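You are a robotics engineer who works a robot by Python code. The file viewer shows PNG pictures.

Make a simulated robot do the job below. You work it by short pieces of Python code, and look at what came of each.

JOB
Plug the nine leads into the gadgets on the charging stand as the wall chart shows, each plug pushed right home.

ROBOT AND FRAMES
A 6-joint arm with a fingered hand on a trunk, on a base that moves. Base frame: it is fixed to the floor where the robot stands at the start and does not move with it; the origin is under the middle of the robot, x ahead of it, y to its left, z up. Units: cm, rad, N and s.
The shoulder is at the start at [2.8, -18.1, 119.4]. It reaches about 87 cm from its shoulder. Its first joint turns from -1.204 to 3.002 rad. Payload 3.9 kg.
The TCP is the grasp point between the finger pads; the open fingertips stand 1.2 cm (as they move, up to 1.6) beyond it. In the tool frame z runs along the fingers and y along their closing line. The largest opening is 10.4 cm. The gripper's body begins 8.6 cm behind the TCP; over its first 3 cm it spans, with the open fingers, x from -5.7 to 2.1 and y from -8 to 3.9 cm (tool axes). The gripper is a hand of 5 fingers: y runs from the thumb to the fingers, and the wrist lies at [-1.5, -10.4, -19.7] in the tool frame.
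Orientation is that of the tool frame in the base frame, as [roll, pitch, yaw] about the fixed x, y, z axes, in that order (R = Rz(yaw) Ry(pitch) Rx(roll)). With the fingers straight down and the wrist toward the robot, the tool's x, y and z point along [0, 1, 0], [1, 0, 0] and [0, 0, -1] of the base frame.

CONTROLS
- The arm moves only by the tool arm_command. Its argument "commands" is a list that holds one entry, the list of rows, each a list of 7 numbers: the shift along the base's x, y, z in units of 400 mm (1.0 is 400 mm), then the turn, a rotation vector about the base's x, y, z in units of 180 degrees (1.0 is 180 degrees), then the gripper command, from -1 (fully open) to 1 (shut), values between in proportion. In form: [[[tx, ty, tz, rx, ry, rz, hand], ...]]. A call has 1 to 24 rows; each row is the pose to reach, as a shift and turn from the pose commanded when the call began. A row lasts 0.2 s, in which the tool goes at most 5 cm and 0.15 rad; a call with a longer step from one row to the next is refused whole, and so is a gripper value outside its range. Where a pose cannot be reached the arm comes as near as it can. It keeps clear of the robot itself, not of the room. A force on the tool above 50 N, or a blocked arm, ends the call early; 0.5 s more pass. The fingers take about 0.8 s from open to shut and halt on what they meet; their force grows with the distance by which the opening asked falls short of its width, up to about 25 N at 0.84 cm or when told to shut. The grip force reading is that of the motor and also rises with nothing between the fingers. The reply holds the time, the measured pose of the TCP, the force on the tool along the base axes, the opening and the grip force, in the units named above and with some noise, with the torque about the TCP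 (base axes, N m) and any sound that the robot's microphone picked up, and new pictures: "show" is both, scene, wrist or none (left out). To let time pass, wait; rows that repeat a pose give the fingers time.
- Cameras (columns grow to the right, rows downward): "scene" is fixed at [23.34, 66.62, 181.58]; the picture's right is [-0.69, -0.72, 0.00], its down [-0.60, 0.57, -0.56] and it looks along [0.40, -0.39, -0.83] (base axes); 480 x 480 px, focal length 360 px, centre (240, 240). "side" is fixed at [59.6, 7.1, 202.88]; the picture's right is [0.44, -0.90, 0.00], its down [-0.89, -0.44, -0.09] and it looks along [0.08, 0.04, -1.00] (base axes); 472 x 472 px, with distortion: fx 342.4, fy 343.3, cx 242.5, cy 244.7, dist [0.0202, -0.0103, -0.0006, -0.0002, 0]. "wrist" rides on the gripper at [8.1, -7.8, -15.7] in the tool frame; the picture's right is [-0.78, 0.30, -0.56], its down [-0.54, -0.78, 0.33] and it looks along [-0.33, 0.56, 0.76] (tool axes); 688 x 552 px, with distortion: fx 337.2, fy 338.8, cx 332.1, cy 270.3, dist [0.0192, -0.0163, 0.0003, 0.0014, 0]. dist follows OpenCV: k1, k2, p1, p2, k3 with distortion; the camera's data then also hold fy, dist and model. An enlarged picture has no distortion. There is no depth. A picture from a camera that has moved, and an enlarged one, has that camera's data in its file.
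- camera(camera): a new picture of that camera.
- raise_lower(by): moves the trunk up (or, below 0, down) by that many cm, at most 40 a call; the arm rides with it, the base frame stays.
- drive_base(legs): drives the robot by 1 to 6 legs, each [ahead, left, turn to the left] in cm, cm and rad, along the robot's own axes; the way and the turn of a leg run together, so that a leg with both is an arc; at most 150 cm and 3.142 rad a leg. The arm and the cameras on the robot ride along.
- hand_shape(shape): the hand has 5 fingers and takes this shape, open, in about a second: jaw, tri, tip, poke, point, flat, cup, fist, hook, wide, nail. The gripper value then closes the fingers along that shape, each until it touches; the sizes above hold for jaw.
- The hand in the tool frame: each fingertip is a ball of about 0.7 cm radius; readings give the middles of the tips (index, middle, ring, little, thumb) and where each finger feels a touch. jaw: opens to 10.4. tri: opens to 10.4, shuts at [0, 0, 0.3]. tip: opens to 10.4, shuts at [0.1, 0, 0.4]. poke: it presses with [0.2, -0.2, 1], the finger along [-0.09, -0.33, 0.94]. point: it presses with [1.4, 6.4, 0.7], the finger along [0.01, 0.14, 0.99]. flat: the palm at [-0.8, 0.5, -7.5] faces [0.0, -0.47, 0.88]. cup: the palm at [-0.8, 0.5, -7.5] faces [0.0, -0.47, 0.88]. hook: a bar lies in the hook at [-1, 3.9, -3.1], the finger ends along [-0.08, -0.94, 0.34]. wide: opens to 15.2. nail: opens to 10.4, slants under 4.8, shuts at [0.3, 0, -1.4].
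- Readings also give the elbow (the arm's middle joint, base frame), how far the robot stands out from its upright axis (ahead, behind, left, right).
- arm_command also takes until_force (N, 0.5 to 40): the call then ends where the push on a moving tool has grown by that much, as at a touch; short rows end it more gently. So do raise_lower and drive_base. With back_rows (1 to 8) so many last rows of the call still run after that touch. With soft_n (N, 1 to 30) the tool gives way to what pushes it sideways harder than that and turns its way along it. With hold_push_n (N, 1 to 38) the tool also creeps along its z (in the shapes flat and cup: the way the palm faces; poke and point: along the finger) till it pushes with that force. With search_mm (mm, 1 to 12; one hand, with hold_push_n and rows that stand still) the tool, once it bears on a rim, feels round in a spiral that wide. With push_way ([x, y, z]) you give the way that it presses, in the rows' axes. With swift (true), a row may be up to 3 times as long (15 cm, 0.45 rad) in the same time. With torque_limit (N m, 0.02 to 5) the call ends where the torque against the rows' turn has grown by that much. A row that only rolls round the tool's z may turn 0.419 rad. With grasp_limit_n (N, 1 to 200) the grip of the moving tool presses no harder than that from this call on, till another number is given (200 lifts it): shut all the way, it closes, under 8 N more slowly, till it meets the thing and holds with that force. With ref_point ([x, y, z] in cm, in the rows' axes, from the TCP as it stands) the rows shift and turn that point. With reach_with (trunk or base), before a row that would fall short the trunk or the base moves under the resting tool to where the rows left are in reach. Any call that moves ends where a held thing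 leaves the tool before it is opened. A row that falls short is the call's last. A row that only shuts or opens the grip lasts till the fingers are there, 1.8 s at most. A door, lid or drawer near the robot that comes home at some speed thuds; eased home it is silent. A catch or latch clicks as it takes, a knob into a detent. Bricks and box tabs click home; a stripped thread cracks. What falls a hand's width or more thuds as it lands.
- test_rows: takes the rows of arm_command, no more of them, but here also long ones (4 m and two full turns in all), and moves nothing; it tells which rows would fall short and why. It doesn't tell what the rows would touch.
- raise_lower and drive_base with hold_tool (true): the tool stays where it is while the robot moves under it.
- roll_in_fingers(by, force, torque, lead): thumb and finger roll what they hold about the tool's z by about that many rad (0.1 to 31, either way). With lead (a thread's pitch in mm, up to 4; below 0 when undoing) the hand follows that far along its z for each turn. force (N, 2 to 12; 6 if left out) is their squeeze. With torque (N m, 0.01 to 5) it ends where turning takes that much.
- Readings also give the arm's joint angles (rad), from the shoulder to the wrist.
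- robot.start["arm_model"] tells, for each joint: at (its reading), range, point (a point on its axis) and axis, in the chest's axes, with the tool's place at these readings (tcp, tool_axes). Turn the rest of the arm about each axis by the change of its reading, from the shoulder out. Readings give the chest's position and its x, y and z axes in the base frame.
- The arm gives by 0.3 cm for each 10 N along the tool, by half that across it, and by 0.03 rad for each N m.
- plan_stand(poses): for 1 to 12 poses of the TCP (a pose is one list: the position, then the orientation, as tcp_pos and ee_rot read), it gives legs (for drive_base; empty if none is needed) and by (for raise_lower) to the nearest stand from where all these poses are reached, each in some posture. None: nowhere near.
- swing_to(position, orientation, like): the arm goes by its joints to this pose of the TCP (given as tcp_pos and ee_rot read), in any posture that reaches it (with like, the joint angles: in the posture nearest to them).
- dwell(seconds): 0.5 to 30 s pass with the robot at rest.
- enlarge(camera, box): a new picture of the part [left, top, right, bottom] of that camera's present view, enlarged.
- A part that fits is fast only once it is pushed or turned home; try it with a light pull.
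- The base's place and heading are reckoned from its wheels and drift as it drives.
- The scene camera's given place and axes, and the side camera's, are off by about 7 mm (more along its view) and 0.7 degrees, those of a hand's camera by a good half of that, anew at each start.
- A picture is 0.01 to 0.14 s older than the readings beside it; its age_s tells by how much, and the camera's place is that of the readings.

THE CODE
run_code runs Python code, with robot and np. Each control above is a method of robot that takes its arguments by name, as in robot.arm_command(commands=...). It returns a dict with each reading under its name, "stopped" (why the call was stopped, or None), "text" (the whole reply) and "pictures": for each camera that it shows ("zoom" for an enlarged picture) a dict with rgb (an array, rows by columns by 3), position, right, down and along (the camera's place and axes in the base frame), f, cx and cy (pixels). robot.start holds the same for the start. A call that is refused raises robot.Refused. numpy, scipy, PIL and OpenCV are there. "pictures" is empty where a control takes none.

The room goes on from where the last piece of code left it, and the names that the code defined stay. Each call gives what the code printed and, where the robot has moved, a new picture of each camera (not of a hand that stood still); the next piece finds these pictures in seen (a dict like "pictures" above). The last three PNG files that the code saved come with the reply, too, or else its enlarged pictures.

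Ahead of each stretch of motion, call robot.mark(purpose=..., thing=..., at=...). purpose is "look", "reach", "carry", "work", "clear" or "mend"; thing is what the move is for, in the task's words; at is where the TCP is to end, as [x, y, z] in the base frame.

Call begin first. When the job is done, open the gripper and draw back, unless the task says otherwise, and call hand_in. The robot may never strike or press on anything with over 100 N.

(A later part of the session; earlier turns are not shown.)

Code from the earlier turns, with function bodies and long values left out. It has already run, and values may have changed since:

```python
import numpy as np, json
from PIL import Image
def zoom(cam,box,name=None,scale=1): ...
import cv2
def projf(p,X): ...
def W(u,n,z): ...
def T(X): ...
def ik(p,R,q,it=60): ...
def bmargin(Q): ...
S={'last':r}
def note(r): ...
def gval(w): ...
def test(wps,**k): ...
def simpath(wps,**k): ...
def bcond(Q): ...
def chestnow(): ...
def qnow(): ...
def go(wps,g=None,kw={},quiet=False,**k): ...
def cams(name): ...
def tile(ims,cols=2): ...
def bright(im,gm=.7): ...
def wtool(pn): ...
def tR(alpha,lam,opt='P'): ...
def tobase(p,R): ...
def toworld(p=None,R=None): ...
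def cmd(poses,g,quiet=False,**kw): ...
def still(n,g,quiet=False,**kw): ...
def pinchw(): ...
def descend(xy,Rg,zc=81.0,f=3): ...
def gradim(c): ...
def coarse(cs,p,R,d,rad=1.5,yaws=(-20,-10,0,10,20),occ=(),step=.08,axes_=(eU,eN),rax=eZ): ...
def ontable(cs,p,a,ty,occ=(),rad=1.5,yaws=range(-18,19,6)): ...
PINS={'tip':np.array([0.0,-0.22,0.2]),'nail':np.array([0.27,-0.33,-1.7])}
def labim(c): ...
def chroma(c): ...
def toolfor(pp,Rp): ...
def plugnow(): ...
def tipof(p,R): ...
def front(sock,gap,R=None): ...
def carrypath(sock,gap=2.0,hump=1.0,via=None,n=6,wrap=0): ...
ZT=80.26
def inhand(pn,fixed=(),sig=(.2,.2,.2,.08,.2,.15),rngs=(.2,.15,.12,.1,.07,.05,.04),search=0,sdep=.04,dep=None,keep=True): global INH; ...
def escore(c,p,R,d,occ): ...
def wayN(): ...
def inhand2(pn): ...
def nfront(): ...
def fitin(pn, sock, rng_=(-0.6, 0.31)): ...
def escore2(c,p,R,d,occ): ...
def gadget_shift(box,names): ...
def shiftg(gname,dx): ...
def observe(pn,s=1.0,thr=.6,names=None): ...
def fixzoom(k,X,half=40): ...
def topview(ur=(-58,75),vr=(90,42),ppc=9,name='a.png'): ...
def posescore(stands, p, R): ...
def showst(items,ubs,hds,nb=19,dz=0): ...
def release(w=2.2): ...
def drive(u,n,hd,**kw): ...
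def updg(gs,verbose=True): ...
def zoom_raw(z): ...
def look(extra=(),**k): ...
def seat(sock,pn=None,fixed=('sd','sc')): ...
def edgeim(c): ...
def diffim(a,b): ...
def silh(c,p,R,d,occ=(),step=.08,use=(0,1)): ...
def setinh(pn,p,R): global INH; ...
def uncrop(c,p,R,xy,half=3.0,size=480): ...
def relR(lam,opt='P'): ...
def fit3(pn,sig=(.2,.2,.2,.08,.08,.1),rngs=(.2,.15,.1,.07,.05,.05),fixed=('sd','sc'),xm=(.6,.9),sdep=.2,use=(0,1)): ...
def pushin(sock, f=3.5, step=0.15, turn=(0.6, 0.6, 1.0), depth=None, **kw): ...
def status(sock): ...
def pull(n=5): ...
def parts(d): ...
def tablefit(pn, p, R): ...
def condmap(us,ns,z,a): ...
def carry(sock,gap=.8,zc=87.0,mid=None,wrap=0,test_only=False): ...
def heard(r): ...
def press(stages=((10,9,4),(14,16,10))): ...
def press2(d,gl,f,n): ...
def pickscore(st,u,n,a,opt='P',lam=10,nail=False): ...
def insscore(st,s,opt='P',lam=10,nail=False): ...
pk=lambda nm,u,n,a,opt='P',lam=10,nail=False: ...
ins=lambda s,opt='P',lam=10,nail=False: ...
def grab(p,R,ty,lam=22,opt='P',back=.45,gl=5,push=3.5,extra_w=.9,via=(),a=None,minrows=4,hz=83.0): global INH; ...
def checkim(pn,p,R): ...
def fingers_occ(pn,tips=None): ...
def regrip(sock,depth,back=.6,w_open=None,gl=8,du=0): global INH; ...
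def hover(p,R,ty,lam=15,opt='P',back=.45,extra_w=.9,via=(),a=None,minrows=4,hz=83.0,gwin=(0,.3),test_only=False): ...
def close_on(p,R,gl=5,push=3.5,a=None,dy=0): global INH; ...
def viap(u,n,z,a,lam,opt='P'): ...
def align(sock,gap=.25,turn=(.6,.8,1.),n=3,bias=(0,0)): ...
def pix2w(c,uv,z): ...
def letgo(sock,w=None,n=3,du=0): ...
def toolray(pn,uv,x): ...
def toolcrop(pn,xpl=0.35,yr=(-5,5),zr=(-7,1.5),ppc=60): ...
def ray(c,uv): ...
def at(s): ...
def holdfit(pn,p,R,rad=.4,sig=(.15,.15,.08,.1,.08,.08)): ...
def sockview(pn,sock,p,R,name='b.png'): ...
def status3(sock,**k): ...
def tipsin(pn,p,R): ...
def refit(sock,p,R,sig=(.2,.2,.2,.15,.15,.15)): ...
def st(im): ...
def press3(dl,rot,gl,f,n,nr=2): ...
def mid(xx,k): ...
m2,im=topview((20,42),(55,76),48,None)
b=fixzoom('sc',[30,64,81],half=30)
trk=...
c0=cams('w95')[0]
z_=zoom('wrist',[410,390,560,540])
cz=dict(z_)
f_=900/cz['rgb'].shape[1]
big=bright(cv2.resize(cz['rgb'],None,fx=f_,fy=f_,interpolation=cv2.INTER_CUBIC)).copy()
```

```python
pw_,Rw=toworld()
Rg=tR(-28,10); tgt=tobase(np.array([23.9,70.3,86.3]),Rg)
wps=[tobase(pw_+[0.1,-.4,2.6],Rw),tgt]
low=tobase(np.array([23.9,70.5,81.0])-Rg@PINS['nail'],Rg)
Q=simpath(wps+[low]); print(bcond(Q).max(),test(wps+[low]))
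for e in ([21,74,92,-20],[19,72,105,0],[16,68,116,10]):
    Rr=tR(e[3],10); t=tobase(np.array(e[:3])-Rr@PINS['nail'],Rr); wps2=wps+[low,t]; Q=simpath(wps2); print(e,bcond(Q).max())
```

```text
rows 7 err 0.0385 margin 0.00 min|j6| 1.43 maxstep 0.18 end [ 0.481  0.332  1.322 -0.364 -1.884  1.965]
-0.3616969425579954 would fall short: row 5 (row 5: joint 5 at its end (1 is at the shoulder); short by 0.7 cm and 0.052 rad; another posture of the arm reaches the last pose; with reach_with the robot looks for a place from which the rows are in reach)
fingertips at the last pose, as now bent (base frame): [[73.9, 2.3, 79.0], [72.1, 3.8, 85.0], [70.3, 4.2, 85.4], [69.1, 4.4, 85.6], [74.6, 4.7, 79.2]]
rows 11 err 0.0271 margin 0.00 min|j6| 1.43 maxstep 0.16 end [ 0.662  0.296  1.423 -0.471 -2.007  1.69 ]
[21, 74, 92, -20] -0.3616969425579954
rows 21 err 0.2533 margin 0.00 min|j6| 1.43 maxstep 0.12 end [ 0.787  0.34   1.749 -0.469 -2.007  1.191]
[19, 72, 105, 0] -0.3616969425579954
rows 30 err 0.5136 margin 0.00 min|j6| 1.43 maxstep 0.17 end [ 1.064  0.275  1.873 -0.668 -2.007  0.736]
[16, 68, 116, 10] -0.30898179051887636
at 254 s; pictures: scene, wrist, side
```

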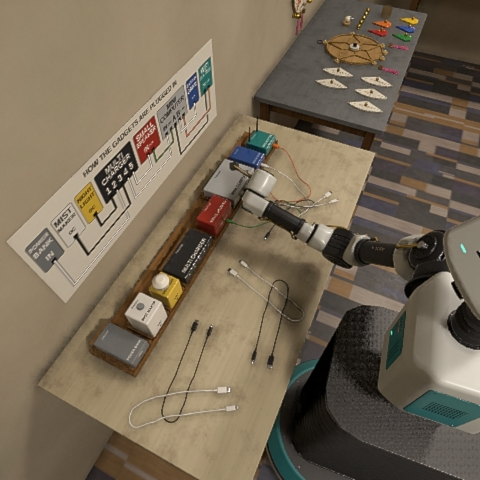

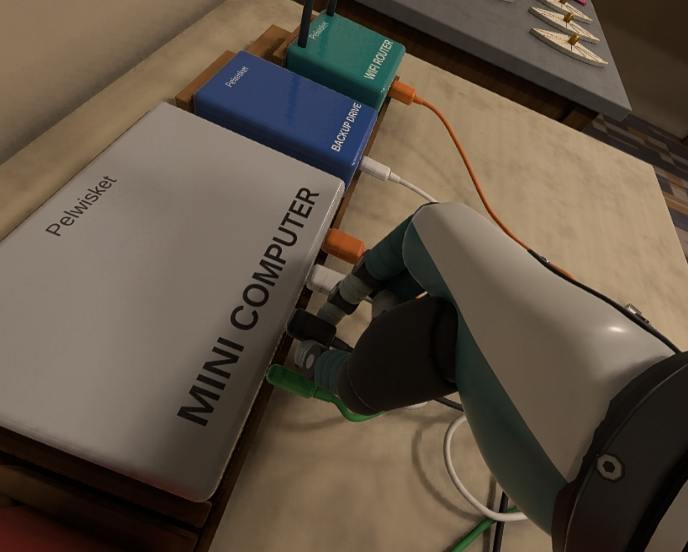

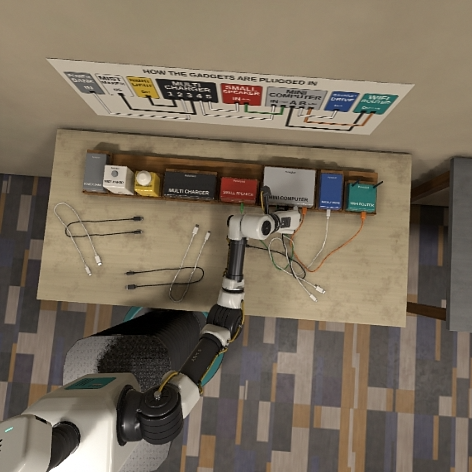

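```python
def chk(x,a,lam,opt='P',pin=None,q0=None):
    Rr=tR(a,lam,opt); p_,R_=tobase(np.array(x,float)-Rr@(PINS['nail'] if pin is None else pin),Rr); c,Rc=chestnow(); q,e=ik(Rc.T@(p_-c),Rc.T@R_,qnow() if q0 is None else q0)
    return e,bmargin(q[None]).min(),bcond(q)[0],q
for x in ([23.9,70.5,81],[23.9,70.3,88],[21,73,93],[19,72,103],[15,70,114]):
    print(x)
    for lam in (15,22,30,40,50):
        print('  lam',lam,' '.join('%4d:%5.2f'%(a,(lambda r_: r_[1] if r_[0]<2e-3 else -1)(chk(x,a,lam))) for a in (-30,-20,-10,0,20,40,60)))
```

```text
[23.9, 70.5, 81]
  lam 15  -30: 0.16  -20: 0.23  -10: 0.31    0: 0.40   20: 0.60   40: 0.73   60: 0.75
  lam 22  -30: 0.23  -20: 0.32  -10: 0.41    0: 0.50   20: 0.73   40: 0.72   60: 0.76
  lam 30  -30: 0.33  -20: 0.42  -10: 0.52    0: 0.63   20: 0.72   40: 0.73   60: 0.79
  lam 40  -30: 0.46  -20: 0.57  -10: 0.68    0: 0.78   20: 0.73   40: 0.77   60: 0.83
  lam 50  -30: 0.45  -20: 0.53  -10: 0.60    0: 0.65   20: 0.73   40: 0.83   60: 0.88
[23.9, 70.3, 88]
  lam 15  -30:-1.00  -20: 0.06  -10: 0.13    0: 0.21   20: 0.41   40: 0.56   60: 0.60
  lam 22  -30: 0.06  -20: 0.14  -10: 0.22    0: 0.31   20: 0.56   40: 0.55   60:-1.00
  lam 30  -30: 0.16  -20: 0.24  -10: 0.33    0: 0.43   20: 0.54   40:-1.00   60:-1.00
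  lam 40  -30: 0.29  -20: 0.39  -10: 0.49    0: 0.59   20: 0.54   40:-1.00   60:-1.00
  lam 50  -30: 0.43  -20: 0.54  -10: 0.66    0: 0.60   20: 0.53   40:-1.00   60:-1.00
[21, 73, 93]
  lam 15  -30:-1.00  -20:-1.00  -10: 0.04    0: 0.10   20: 0.25   40: 0.48   60: 0.55
  lam 22  -30:-1.00  -20: 0.06  -10: 0.12    0: 0.18   20: 0.36   40: 0.51   60: 0.56
  lam 30  -30: 0.08  -20: 0.15  -10: 0.22    0: 0.30   20: 0.51   40: 0.49   60:-1.00
  lam 40  -30: 0.22  -20: 0.29  -10: 0.37    0: 0.46   20: 0.48   40:-1.00   60:-1.00
  lam 50  -30: 0.36  -20: 0.45  -10: 0.54    0: 0.55   20: 0.49   40:-1.00   60:-1.00
[19, 72, 103]
  lam 15  -30:-1.00  -20:-1.00  -10:-1.00    0:-1.00   20:-1.00   40: 0.18   60:-1.00
  lam 22  -30:-1.00  -20:-1.00  -10:-1.00    0:-1.00   20: 0.04   40: 0.34   60:-1.00
  lam 30  -30:-1.00  -20:-1.00  -10:-1.00    0: 0.02   20: 0.21   40:-1.00   60:-1.00
  lam 40  -30: 0.03  -20: 0.07  -10: 0.11    0: 0.16   20: 0.27   40:-1.00   60:-1.00
  lam 50  -30: 0.17  -20: 0.23  -10: 0.27    0: 0.33   20:-1.00   40:-1.00   60:-1.00
[15, 70, 114]
  lam 15  -30:-1.00  -20:-1.00  -10:-1.00    0:-1.00   20:-1.00   40:-1.00   60: 0.10
  lam 22  -30:-1.00  -20:-1.00  -10:-1.00    0:-1.00   20:-1.00   40:-1.00   60:-1.00
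  lam 30  -30:-1.00  -20:-1.00  -10:-1.00    0:-1.00   20:-1.00   40:-1.00   60:-1.00
  lam 40  -30:-1.00  -20:-1.00  -10:-1.00    0:-1.00   20:-1.00   40:-1.00   60:-1.00
  lam 50  -30: 0.04  -20: 0.05  -10: 0.04    0: 0.01   20:-1.00   40:-1.00   60:-1.00
at 254 s; pictures: none, as the robot has not moved
```

```python
robot.mark(purpose='clear',thing='black plug in computer A',at=list(W(*(pw_+[0,-1,3]))))
r=letgo('PA',w=1.8,du=0); print(r['gripper_width'],T(r['ft_force']),r.get('touch'))
pw_,Rw=toworld(); Rg=tR(-22,22); xs=np.array([23.7,70.1,81.0])
wps=[tobase(pw_+[0,-.4,2.4],Rw),tobase(np.array([23.7,70.3,85.6]),Rg)]
Q=simpath(wps); print(bcond(Q).max())
robot.mark(purpose='reach',thing='white lead 3, its loop, to draw it out of the tangle',at=list(W(23.9,70.7,79.5)))
go(wps,quiet=True)
note(robot.hand_shape(shape='nail')); S['g']=-1.; PIN=PINS['nail']
go([viap(23.7,70.1,83.6,-22,22)],gval(1.5),minrows=7,gwin=(0,.15))
pn=look(extra=[[23.7,70.1,82]]); updg(['PC'])
c0=cams(pn)[0]; z_=zoom('wrist',[260,260,410,410]); cz=dict(z_)
for k in ('position','right','down','along'): cz[k]=c0[k]
f_=700/cz['rgb'].shape[1]; big=bright(cv2.resize(cz['rgb'],None,fx=f_,fy=f_,interpolation=cv2.INTER_CUBIC)).copy()
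for z,col in ((81,(255,0,0)),(81.5,(255,255,0)),(82,(0,255,255)),(82.5,(255,0,255))):
    for t in trk:
        P_=np.r_[t,ZT+.45]; o=m2['position']; Q_=o+(P_-o)*(z-o[2])/(P_[2]-o[2]); cv2.circle(big,tuple(int(x) for x in projf(cz,Q_)[0]*f_),3,col,-1)
Image.fromarray(big).save('a.png'); print(pinchw())
Image.fromarray(tile(seat('PA')+seat('PBB')+seat('OUT'),6)).save('b.png')
```

```text
centre by [0.191 0.    0.   ]
2.0 [-0.632  0.032 -0.1  ] [[0.07, 2.38, 0.09], None, None, None, [0.32, -2.47, 0.11]]
rows 5 err 0.0001 margin 0.13 min|j6| 1.42 maxstep 0.14 end [ 0.364  0.372  1.643 -0.396 -1.873  1.945]
-0.35929290952423365
t 261.4 tcp [23.572 70.14  81.7  ] F [-1.275 -0.791  0.3  ] w 1.79 gf 3.7 q [ 0.326  0.346  1.573 -0.412 -1.778  2.   ] stop None
    ["joints allow a turn about the tool's z of: [0.524, -2.443]"]
w96 n 6 jit [ 0.04   0.058  0.062  0.    -0.    -0.   ] tool [23.985 70.337 81.567]
PC shift [-0.006  0.073] turn -0.04 deg 4
[23.744 70.134 83.267]
PA gap 0.03 off [-0.034  0.009] [-1.  -4.1 -0.3] [0.55, 0.43]
PBB gap 0.13 off [ 0.14  -0.065] [ 3.1 -4.1 -0.1] [0.67, 0.15]
OUT gap 0.07 off [ 0.031 -0.028] [-0.9 -1.1  0.4] [0.75, 0.6]
at 261 s; pictures: scene, wrist, side, a.png, b.png
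```

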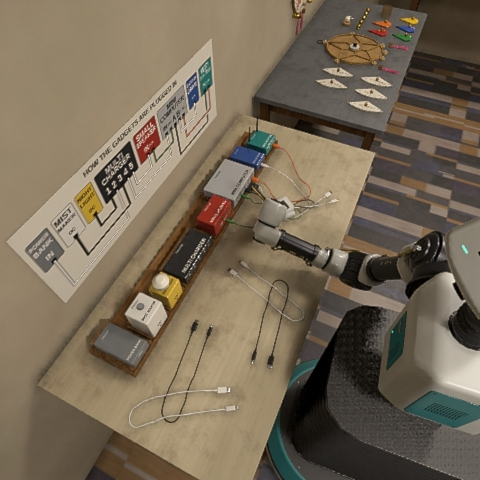

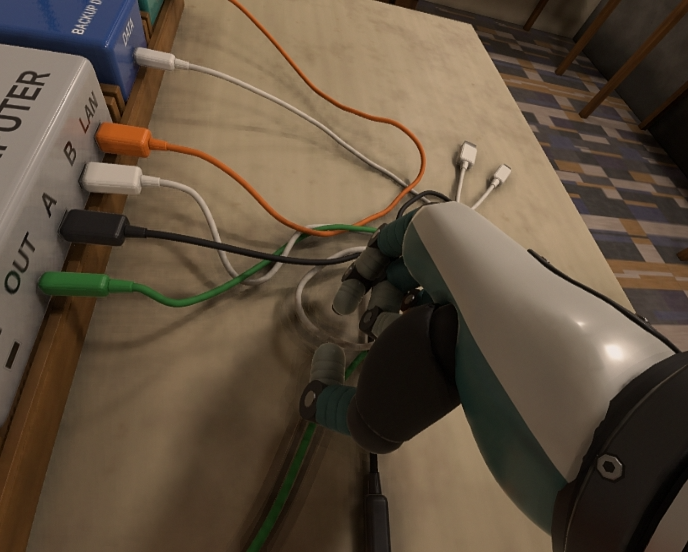

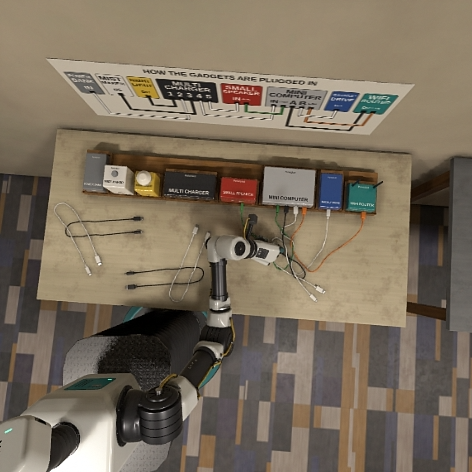

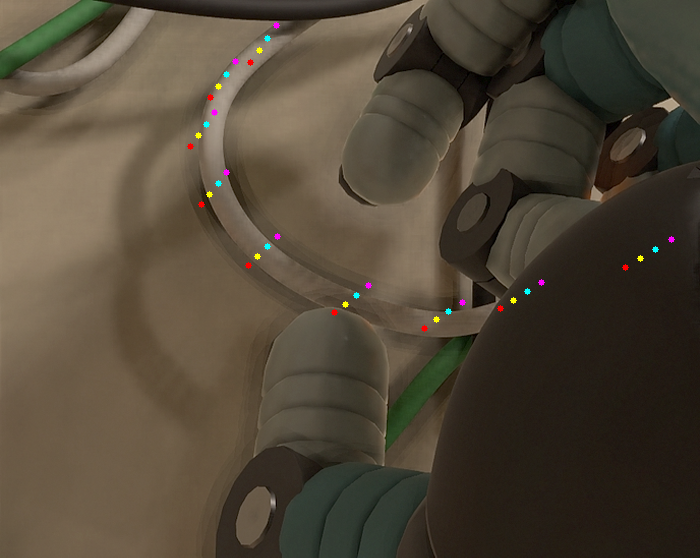

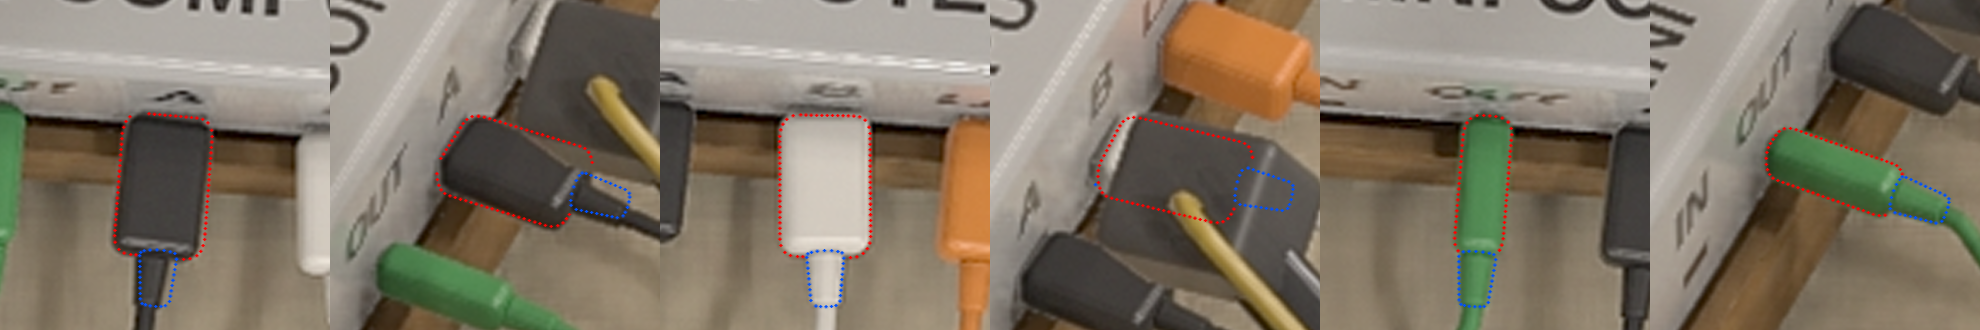

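```python
a=zoom('wrist',[30,110,150,310]); Image.fromarray(bright(cv2.resize(a['rgb'],None,fx=900/a['rgb'].shape[0],fy=900/a['rgb'].shape[0]))).save('b.png')
r=descend([23.65,69.95],Rg,zc=81.15,f=2.5)
pw_,Rw=toworld()
r=cmd([tobase(pw_+[0,0,.08],Rw)]*2,1.0,grasp_limit_n=12); print(r['fingertips'])
pn=look(); a=zoom('wrist',[260,260,410,410]); Image.fromarray(bright(cv2.resize(a['rgb'],(700,700)))).save('a.png')
```

```text
t 264.0 tcp [23.579 69.912 79.3  ] F [ 0.688 -0.161  0.2  ] w 1.5 gf 0.1 q [ 0.305  0.328  1.532 -0.422 -1.728  2.032] stop stopped in row 11: the force on the tool changed by as much as was asked; the commanded pose now lies on the row's line, as far along as the tool got
    ['touch: [-, -, -, -, [-0.18, -1.54, -0.73]]', "joints allow a turn about the tool's z of: [0.698, -2.443]", "stopped in row 11: the force on the tool changed by as much as was asked; the commanded pose now lies on the row's line, as far along as the tool got"]
pinch at [23.75  69.907 80.867]
t 265.2 tcp [23.378 69.947 79.56 ] F [-0.279  0.109 -0.3  ] w 0.0 gf 10.5 q [ 0.307  0.326  1.532 -0.424 -1.728  2.03 ] stop None
    ["joints allow a turn about the tool's z of: [0.698, -2.443]"]
[[0.48, 0.23, -1.43], [-0.88, -0.38, -4.71], [-2.5, -0.71, -5.53], [-3.76, -0.78, -6.22], [0.35, -1.45, -1.49]]
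w97 n 4 jit [-0.006 -0.006  0.141  0.    -0.    -0.001] tool [23.804 70.217 79.409]
at 265 s; pictures: scene, wrist, side, b.png, a.png
```

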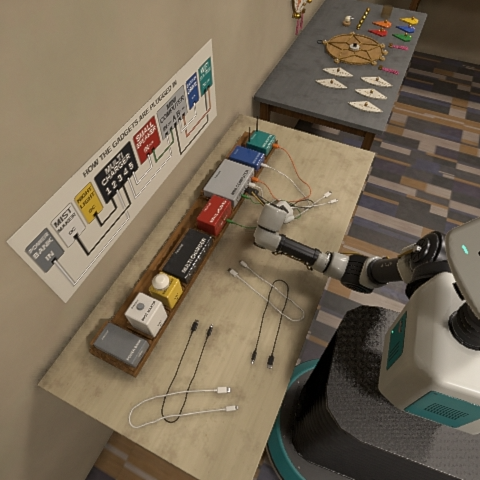

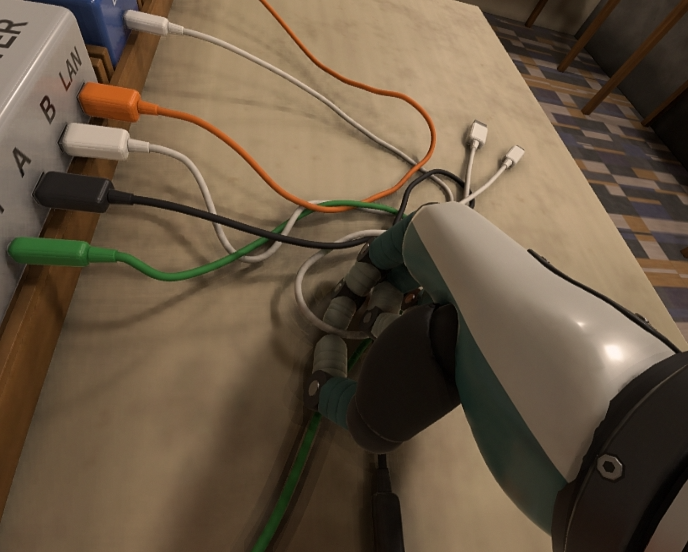

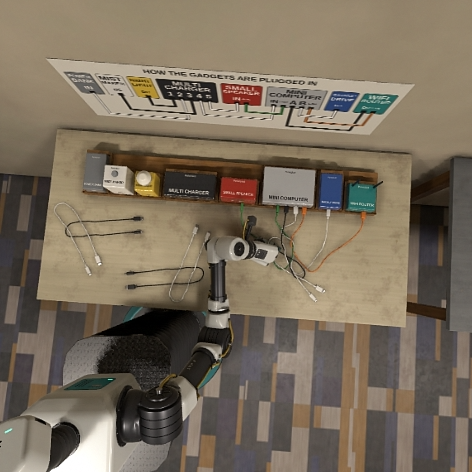

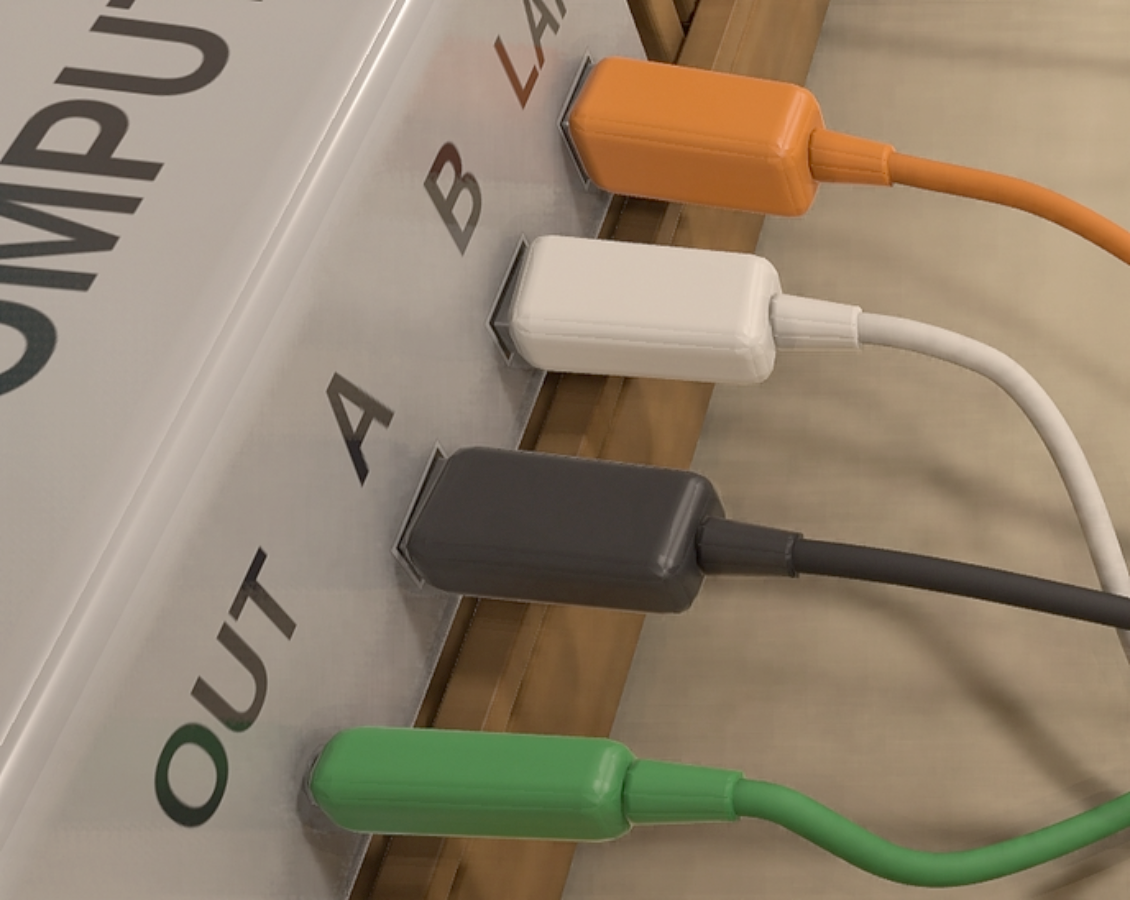

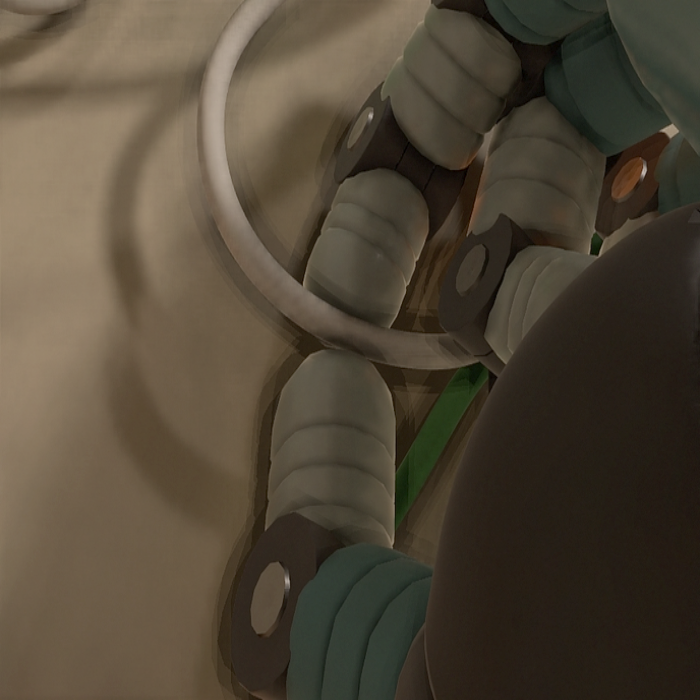

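```python
robot.mark(purpose='carry',thing='white lead 3, drawn out of the tangle by its loop',at=list(W(20.5,73,90)))
wps=[viap(23.2,70.8,84,-20,24),viap(20.5,73,91,-8,32)]
Q=simpath(wps,vmax=1.0); print(bcond(Q).max())
r=go(wps,1.0,kw=dict(until_force=4),vmax=1.0); print(r['fingertips'])
m,im=topview((0,55),(42,88),20,None); b=fixzoom('sc',[28,66,84],half=45)
Image.fromarray(bright(im)).save('a.png'); Image.fromarray(bright(cv2.resize(b['rgb'],(900,900),interpolation=cv2.INTER_CUBIC))).save('b.png')
```

```text
rows 12 err 0.0000 margin 0.26 min|j6| 1.70 maxstep 0.03 end [ 0.321  0.35   1.801 -0.407 -1.696  1.842]
-0.3806341729667255
t 270.1 tcp [20.246 73.199 89.29 ] F [ 0.709 -0.384 -0.3  ] w 0.0 gf 11.6 q [ 0.318  0.339  1.808 -0.424 -1.695  1.84 ] stop None
    ["joints allow a turn about the tool's z of: [0.524, -1.745]"]
[[0.44, 0.19, -1.42], [-0.84, -0.18, -5.86], [-2.48, -0.48, -6.58], [-3.7, -0.54, -7.04], [0.29, -1.11, -1.54]]
at 271 s; pictures: scene, wrist, side, a.png, b.png
```

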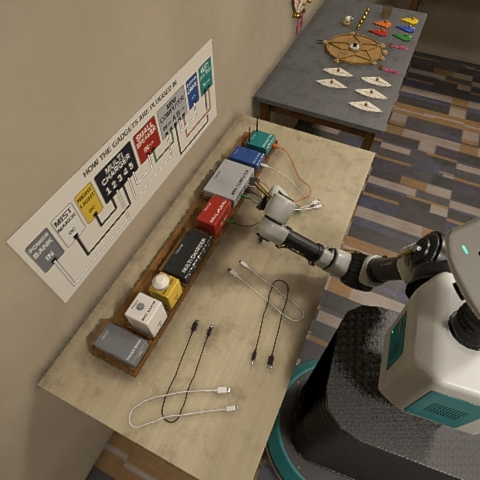

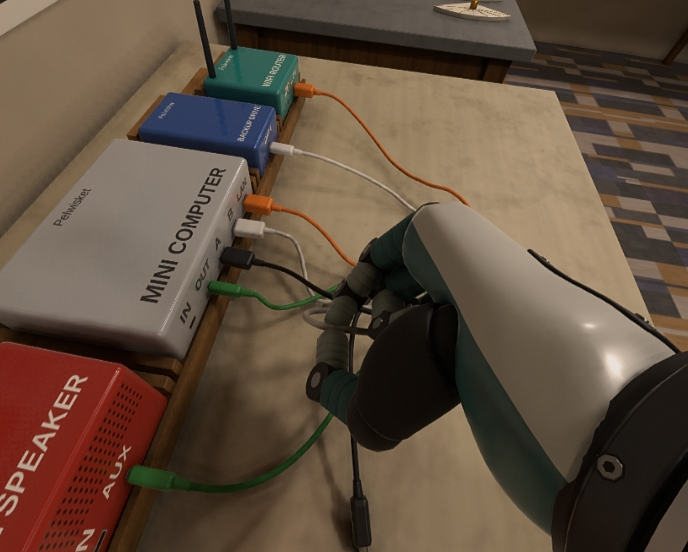

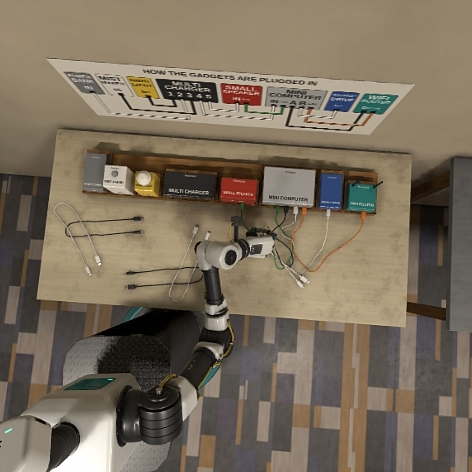

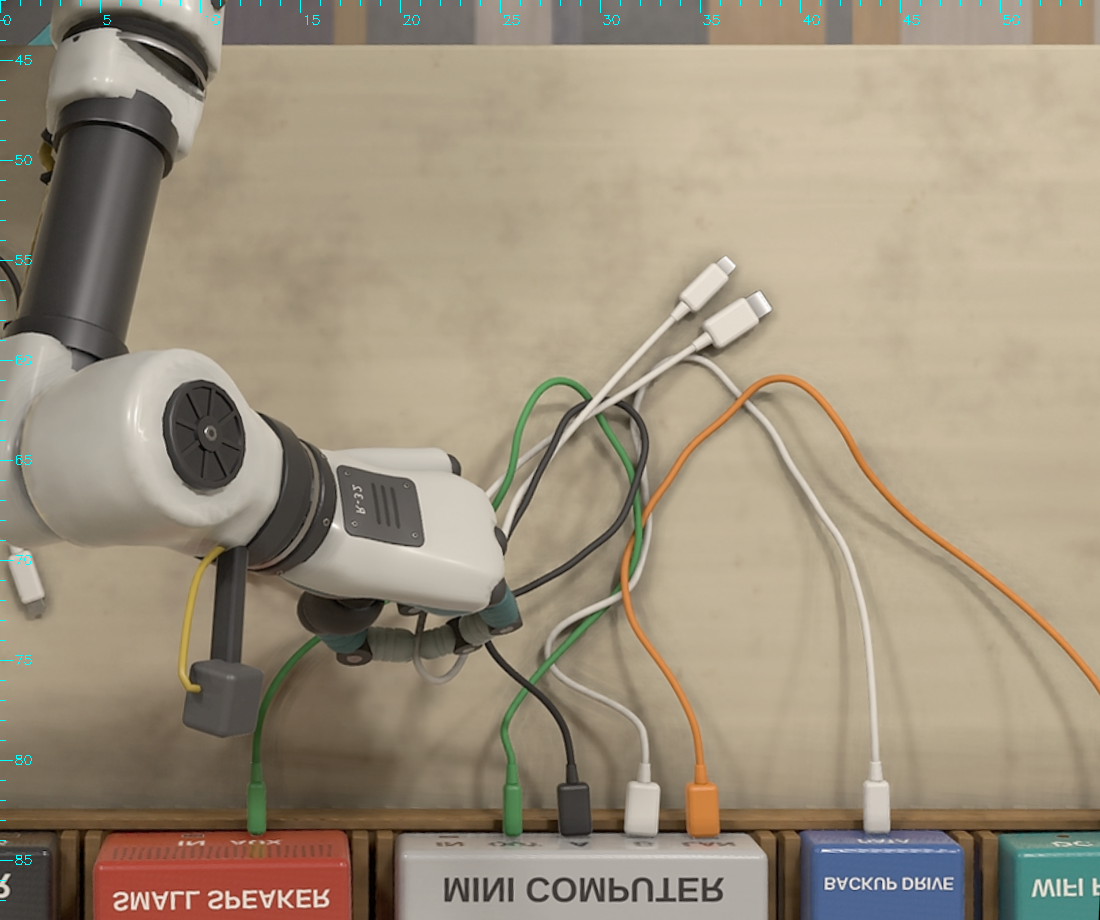

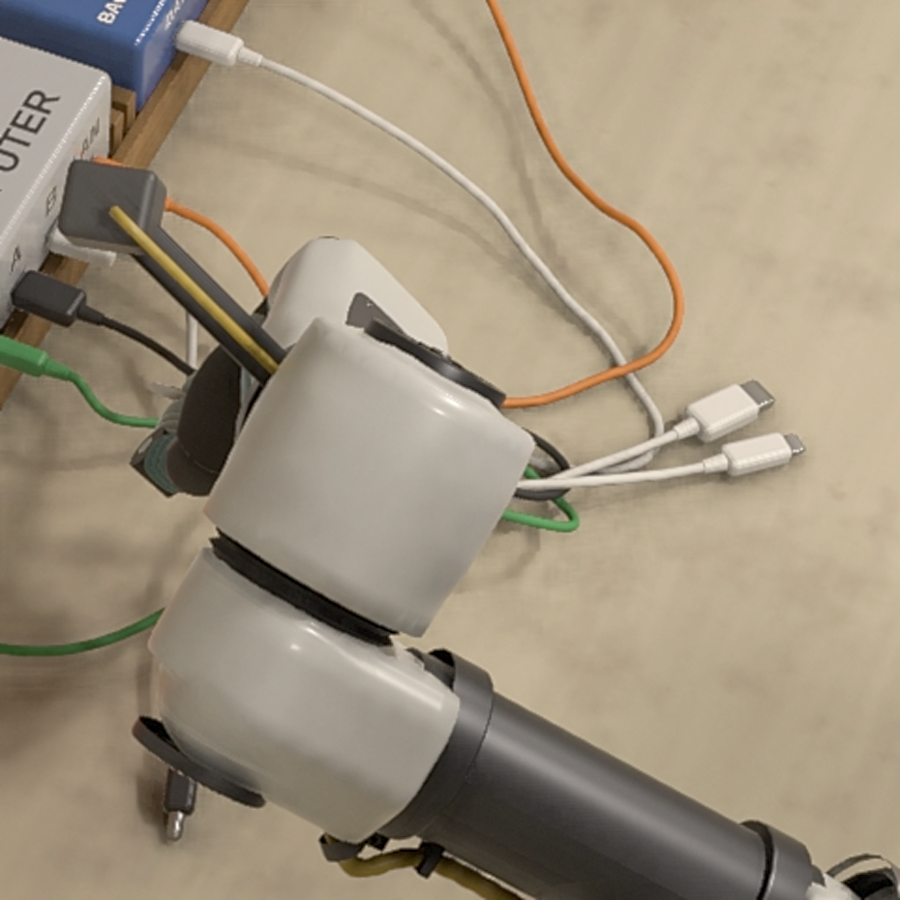

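```python
robot.mark(purpose='carry',thing='white lead 3, drawn out of the tangle by its loop',at=list(W(14,74,100)))
wps=[viap(14,74,101,5,42)]
Q=simpath(wps,vmax=1.0); print(bcond(Q).max())
r=go(wps,1.0,kw=dict(until_force=4),vmax=1.0); print(r['fingertips'])
m,im=topview((0,55),(42,88),20,None); b=fixzoom('sc',[24,68,88],half=50)
Image.fromarray(bright(im)).save('a.png'); Image.fromarray(bright(cv2.resize(b['rgb'],(900,900),interpolation=cv2.INTER_CUBIC))).save('b.png')
```

```text
rows 13 err 0.0000 margin 0.29 min|j6| 1.69 maxstep 0.03 end [ 0.408  0.253  2.056 -0.418 -1.715  1.623]
-0.32020445238593426
t 276.1 tcp [13.759 74.648 99.82 ] F [ 1.041 -0.084 -0.5  ] w 0.0 gf 11.3 q [ 0.417  0.243  2.059 -0.431 -1.723  1.607] stop None
    ["joints allow a turn about the tool's z of: [0.349, -1.222]"]
[[0.44, 0.19, -1.42], [-0.84, -0.18, -5.86], [-2.48, -0.48, -6.58], [-3.7, -0.54, -7.04], [0.29, -1.11, -1.54]]
at 276 s; pictures: scene, wrist, side, a.png, b.png
```

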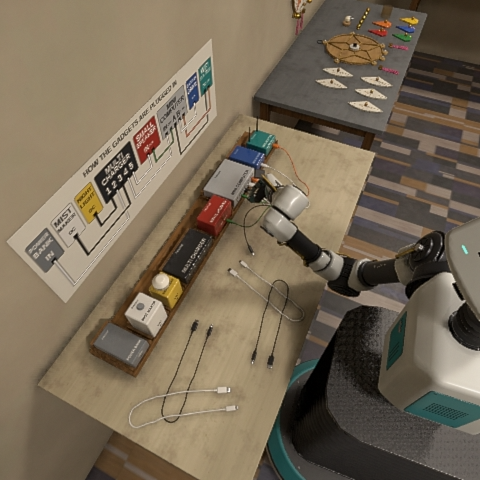

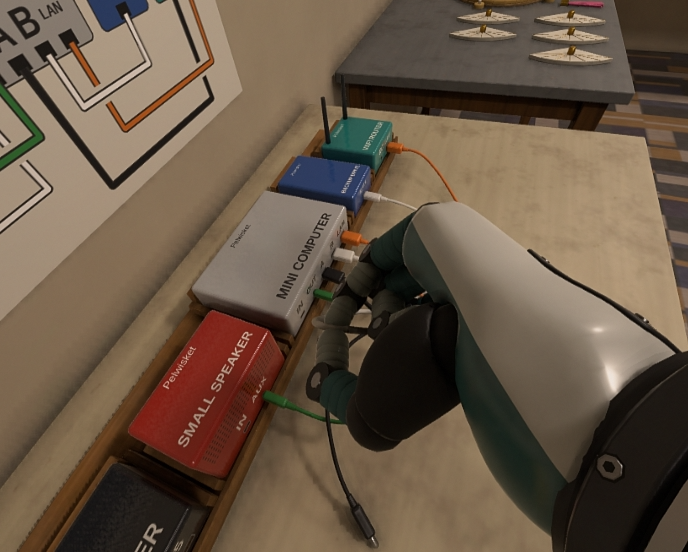

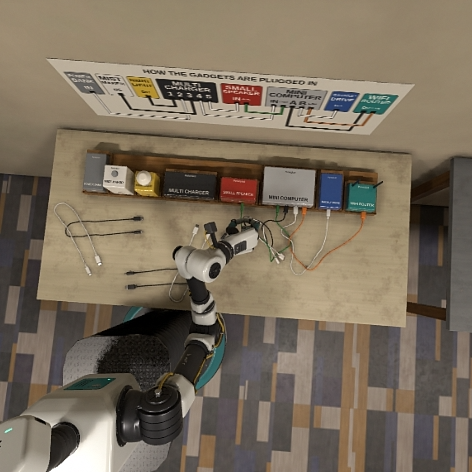

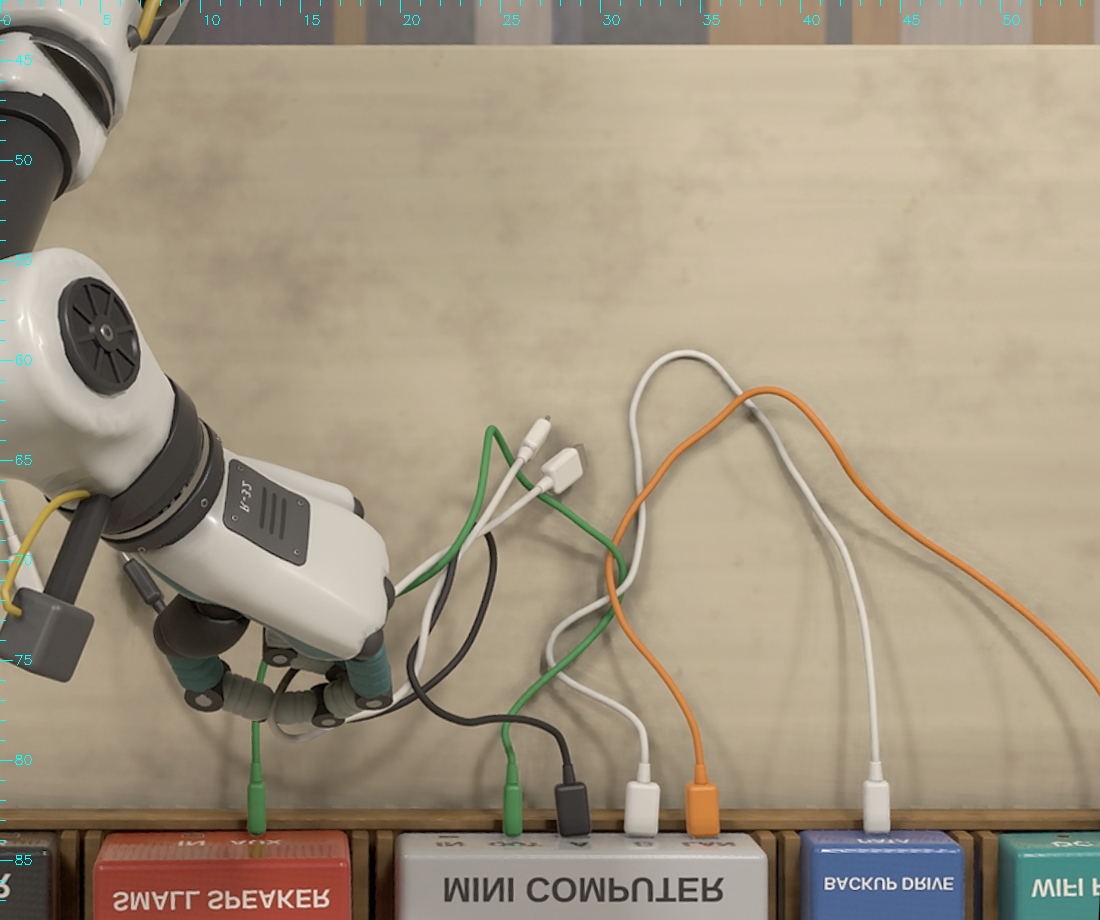

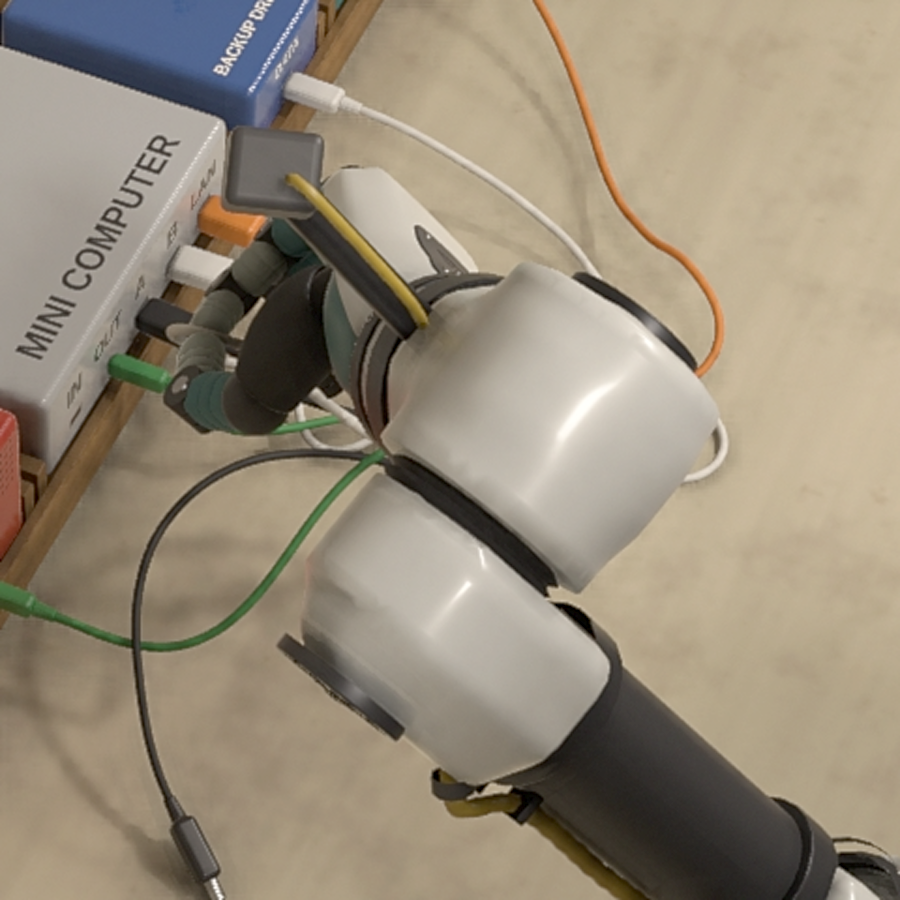

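```python
for x in ([11,75,107],[8,75,113],[6,74,119]):
    print(x)
    for lam in (45,55,65,75):
        print('  lam',lam,' '.join('%4d:%5.2f/%5.2f'%((a,)+(lambda r_: (r_[1] if r_[0]<2e-3 else -1,r_[2]))(chk(x,a,lam))) for a in (-30,-20,-10,0,10,20)))
```

```text
[11, 75, 107]
  lam 45  -30: 0.12/-0.51  -20: 0.18/-0.49  -10: 0.22/-0.43    0: 0.23/-0.37   10: 0.22/-0.31   20: 0.24/-0.25
  lam 55  -30: 0.27/-0.50  -20: 0.34/-0.47  -10: 0.39/-0.42    0: 0.40/-0.36   10: 0.36/-0.30   20: 0.28/-0.23
  lam 65  -30: 0.30/-0.48  -20: 0.33/-0.44  -10: 0.38/-0.40    0: 0.42/-0.36   10: 0.33/-0.30   20: 0.27/-0.23
  lam 75  -30: 0.31/-0.45  -20: 0.33/-0.42  -10: 0.39/-0.39    0: 0.43/-0.37   10: 0.35/-0.32   20: 0.29/-0.24
[8, 75, 113]
  lam 45  -30: 0.06/-0.50  -20: 0.12/-0.51  -10: 0.15/-0.45    0: 0.15/-0.40   10: 0.12/-0.34   20: 0.08/-0.28
  lam 55  -30: 0.22/-0.50  -20: 0.24/-0.48  -10: 0.27/-0.43    0: 0.31/-0.38   10: 0.27/-0.32   20: 0.24/-0.25
  lam 65  -30: 0.21/-0.49  -20: 0.22/-0.45  -10: 0.25/-0.41    0: 0.32/-0.36   10: 0.31/-0.31   20: 0.23/-0.24
  lam 75  -30: 0.20/-0.46  -20: 0.21/-0.42  -10: 0.25/-0.39    0: 0.32/-0.36   10: 0.30/-0.32   20: 0.22/-0.25
[6, 74, 119]
  lam 45  -30: 0.01/-0.48  -20: 0.06/-0.50  -10: 0.08/-0.46    0: 0.07/-0.41   10: 0.02/-0.36   20:-1.00/-0.30
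  lam 55  -30: 0.17/-0.49  -20: 0.17/-0.48  -10: 0.19/-0.43    0: 0.22/-0.38   10: 0.15/-0.33   20: 0.08/-0.27
  lam 65  -30: 0.14/-0.49  -20: 0.14/-0.45  -10: 0.16/-0.40    0: 0.22/-0.36   10: 0.31/-0.31   20: 0.23/-0.25
  lam 75  -30: 0.13/-0.47  -20: 0.12/-0.43  -10: 0.14/-0.38    0: 0.20/-0.35   10: 0.26/-0.31   20: 0.18/-0.24
at 276 s; pictures: none, as the robot has not moved
```

```python
robot.mark(purpose='carry',thing='white lead 3, drawn out of the tangle by its loop',at=list(W(10,75,111)))
wps=[viap(10,74,112,-3,55)]
Q=simpath(wps,vmax=1.0); print(bcond(Q).max())
r=go(wps,1.0,kw=dict(until_force=4),vmax=1.0); print(r['fingertips'])
m,im=topview((0,55),(42,92),20,None); b=fixzoom('sc',[20,72,92],half=55)
Image.fromarray(bright(im)).save('a.png'); Image.fromarray(bright(cv2.resize(b['rgb'],(900,900),interpolation=cv2.INTER_CUBIC))).save('b.png')
```

```text
rows 12 err 0.0000 margin 0.27 min|j6| 1.72 maxstep 0.04 end [ 0.648 -0.009  2.072 -0.782 -1.718  1.548]
-0.31897329701651767
t 281.5 tcp [  9.728  74.965 110.8  ] F [ 0.802 -0.42  -0.9  ] w 0.0 gf 12.2 q [ 0.654 -0.03   2.073 -0.801 -1.716  1.531] stop None
    ["joints allow a turn about the tool's z of: [0.349, -1.571]"]
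[[0.44, 0.19, -1.42], [-0.84, -0.18, -5.86], [-2.48, -0.48, -6.58], [-3.7, -0.54, -7.04], [0.28, -1.03, -1.45]]
at 282 s; pictures: scene, wrist, side, a.png, b.png
```

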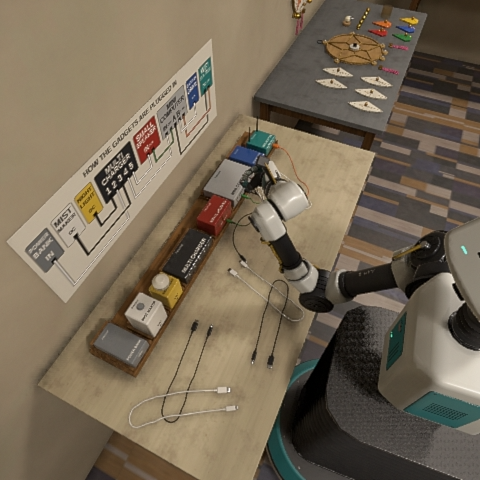

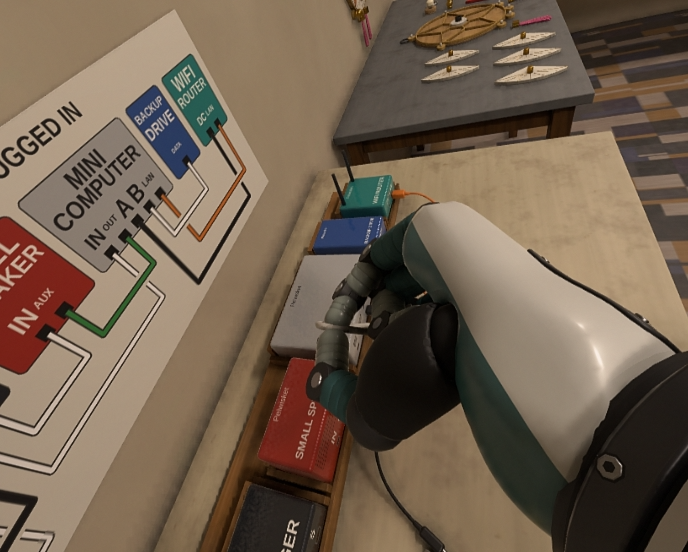

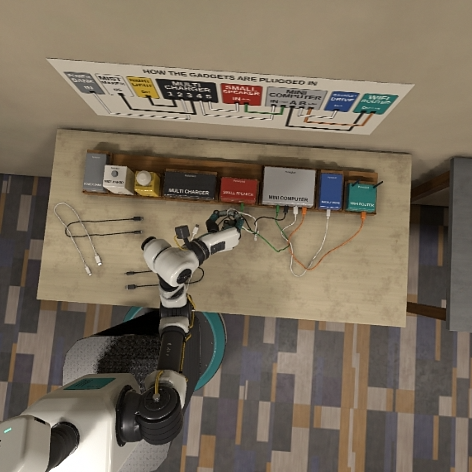

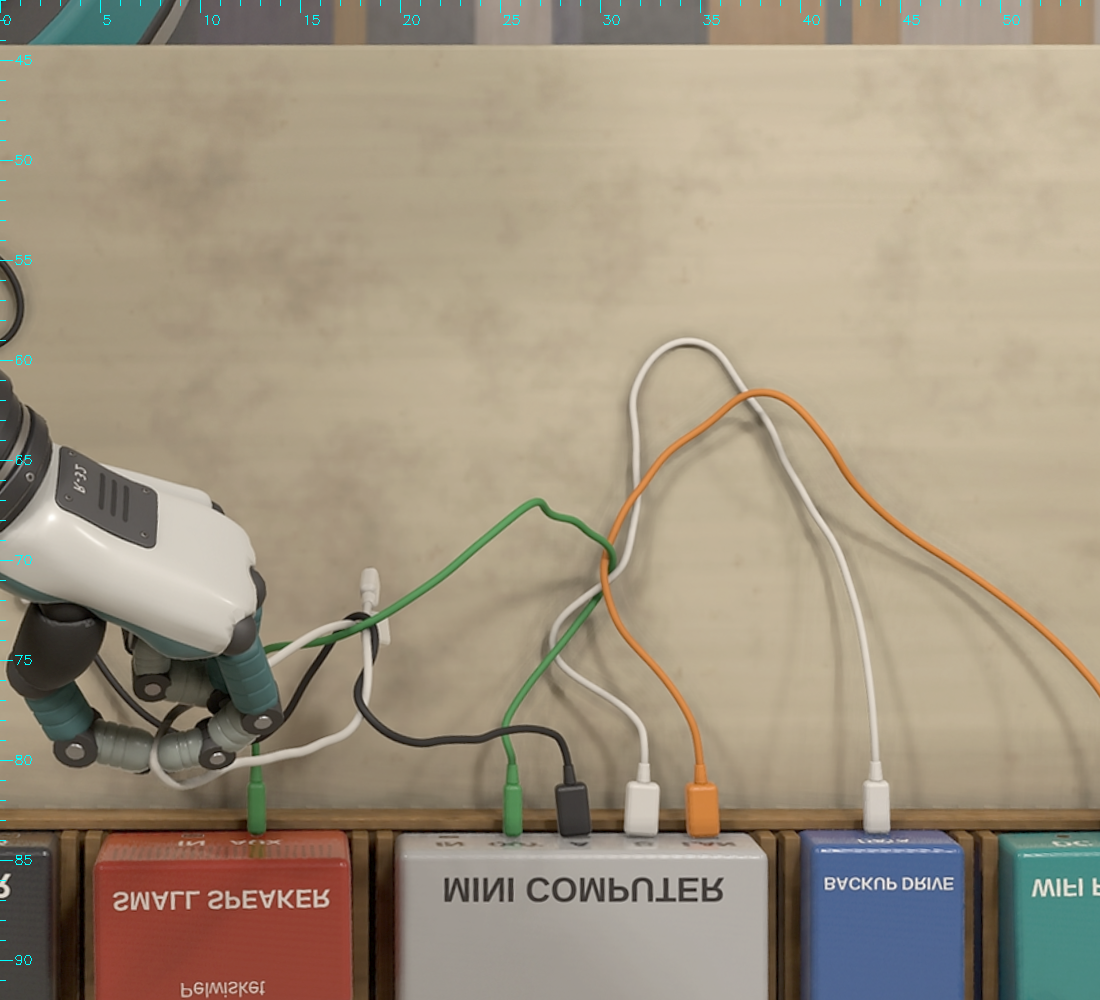

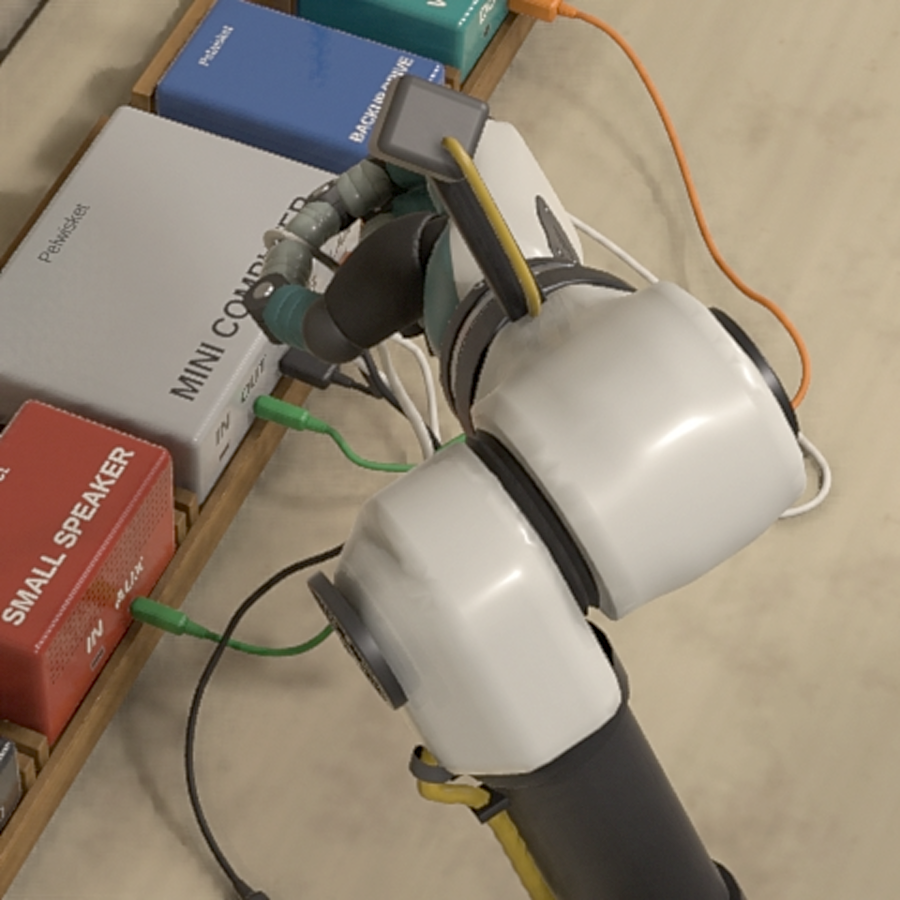

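```python
a=fixzoom('sd',[18,72.5,88],half=20)
Image.fromarray(bright(cv2.resize(a['rgb'],(900,900),interpolation=cv2.INTER_CUBIC))).save('a.png')
```

```text
at 282 s; pictures: a.png
```

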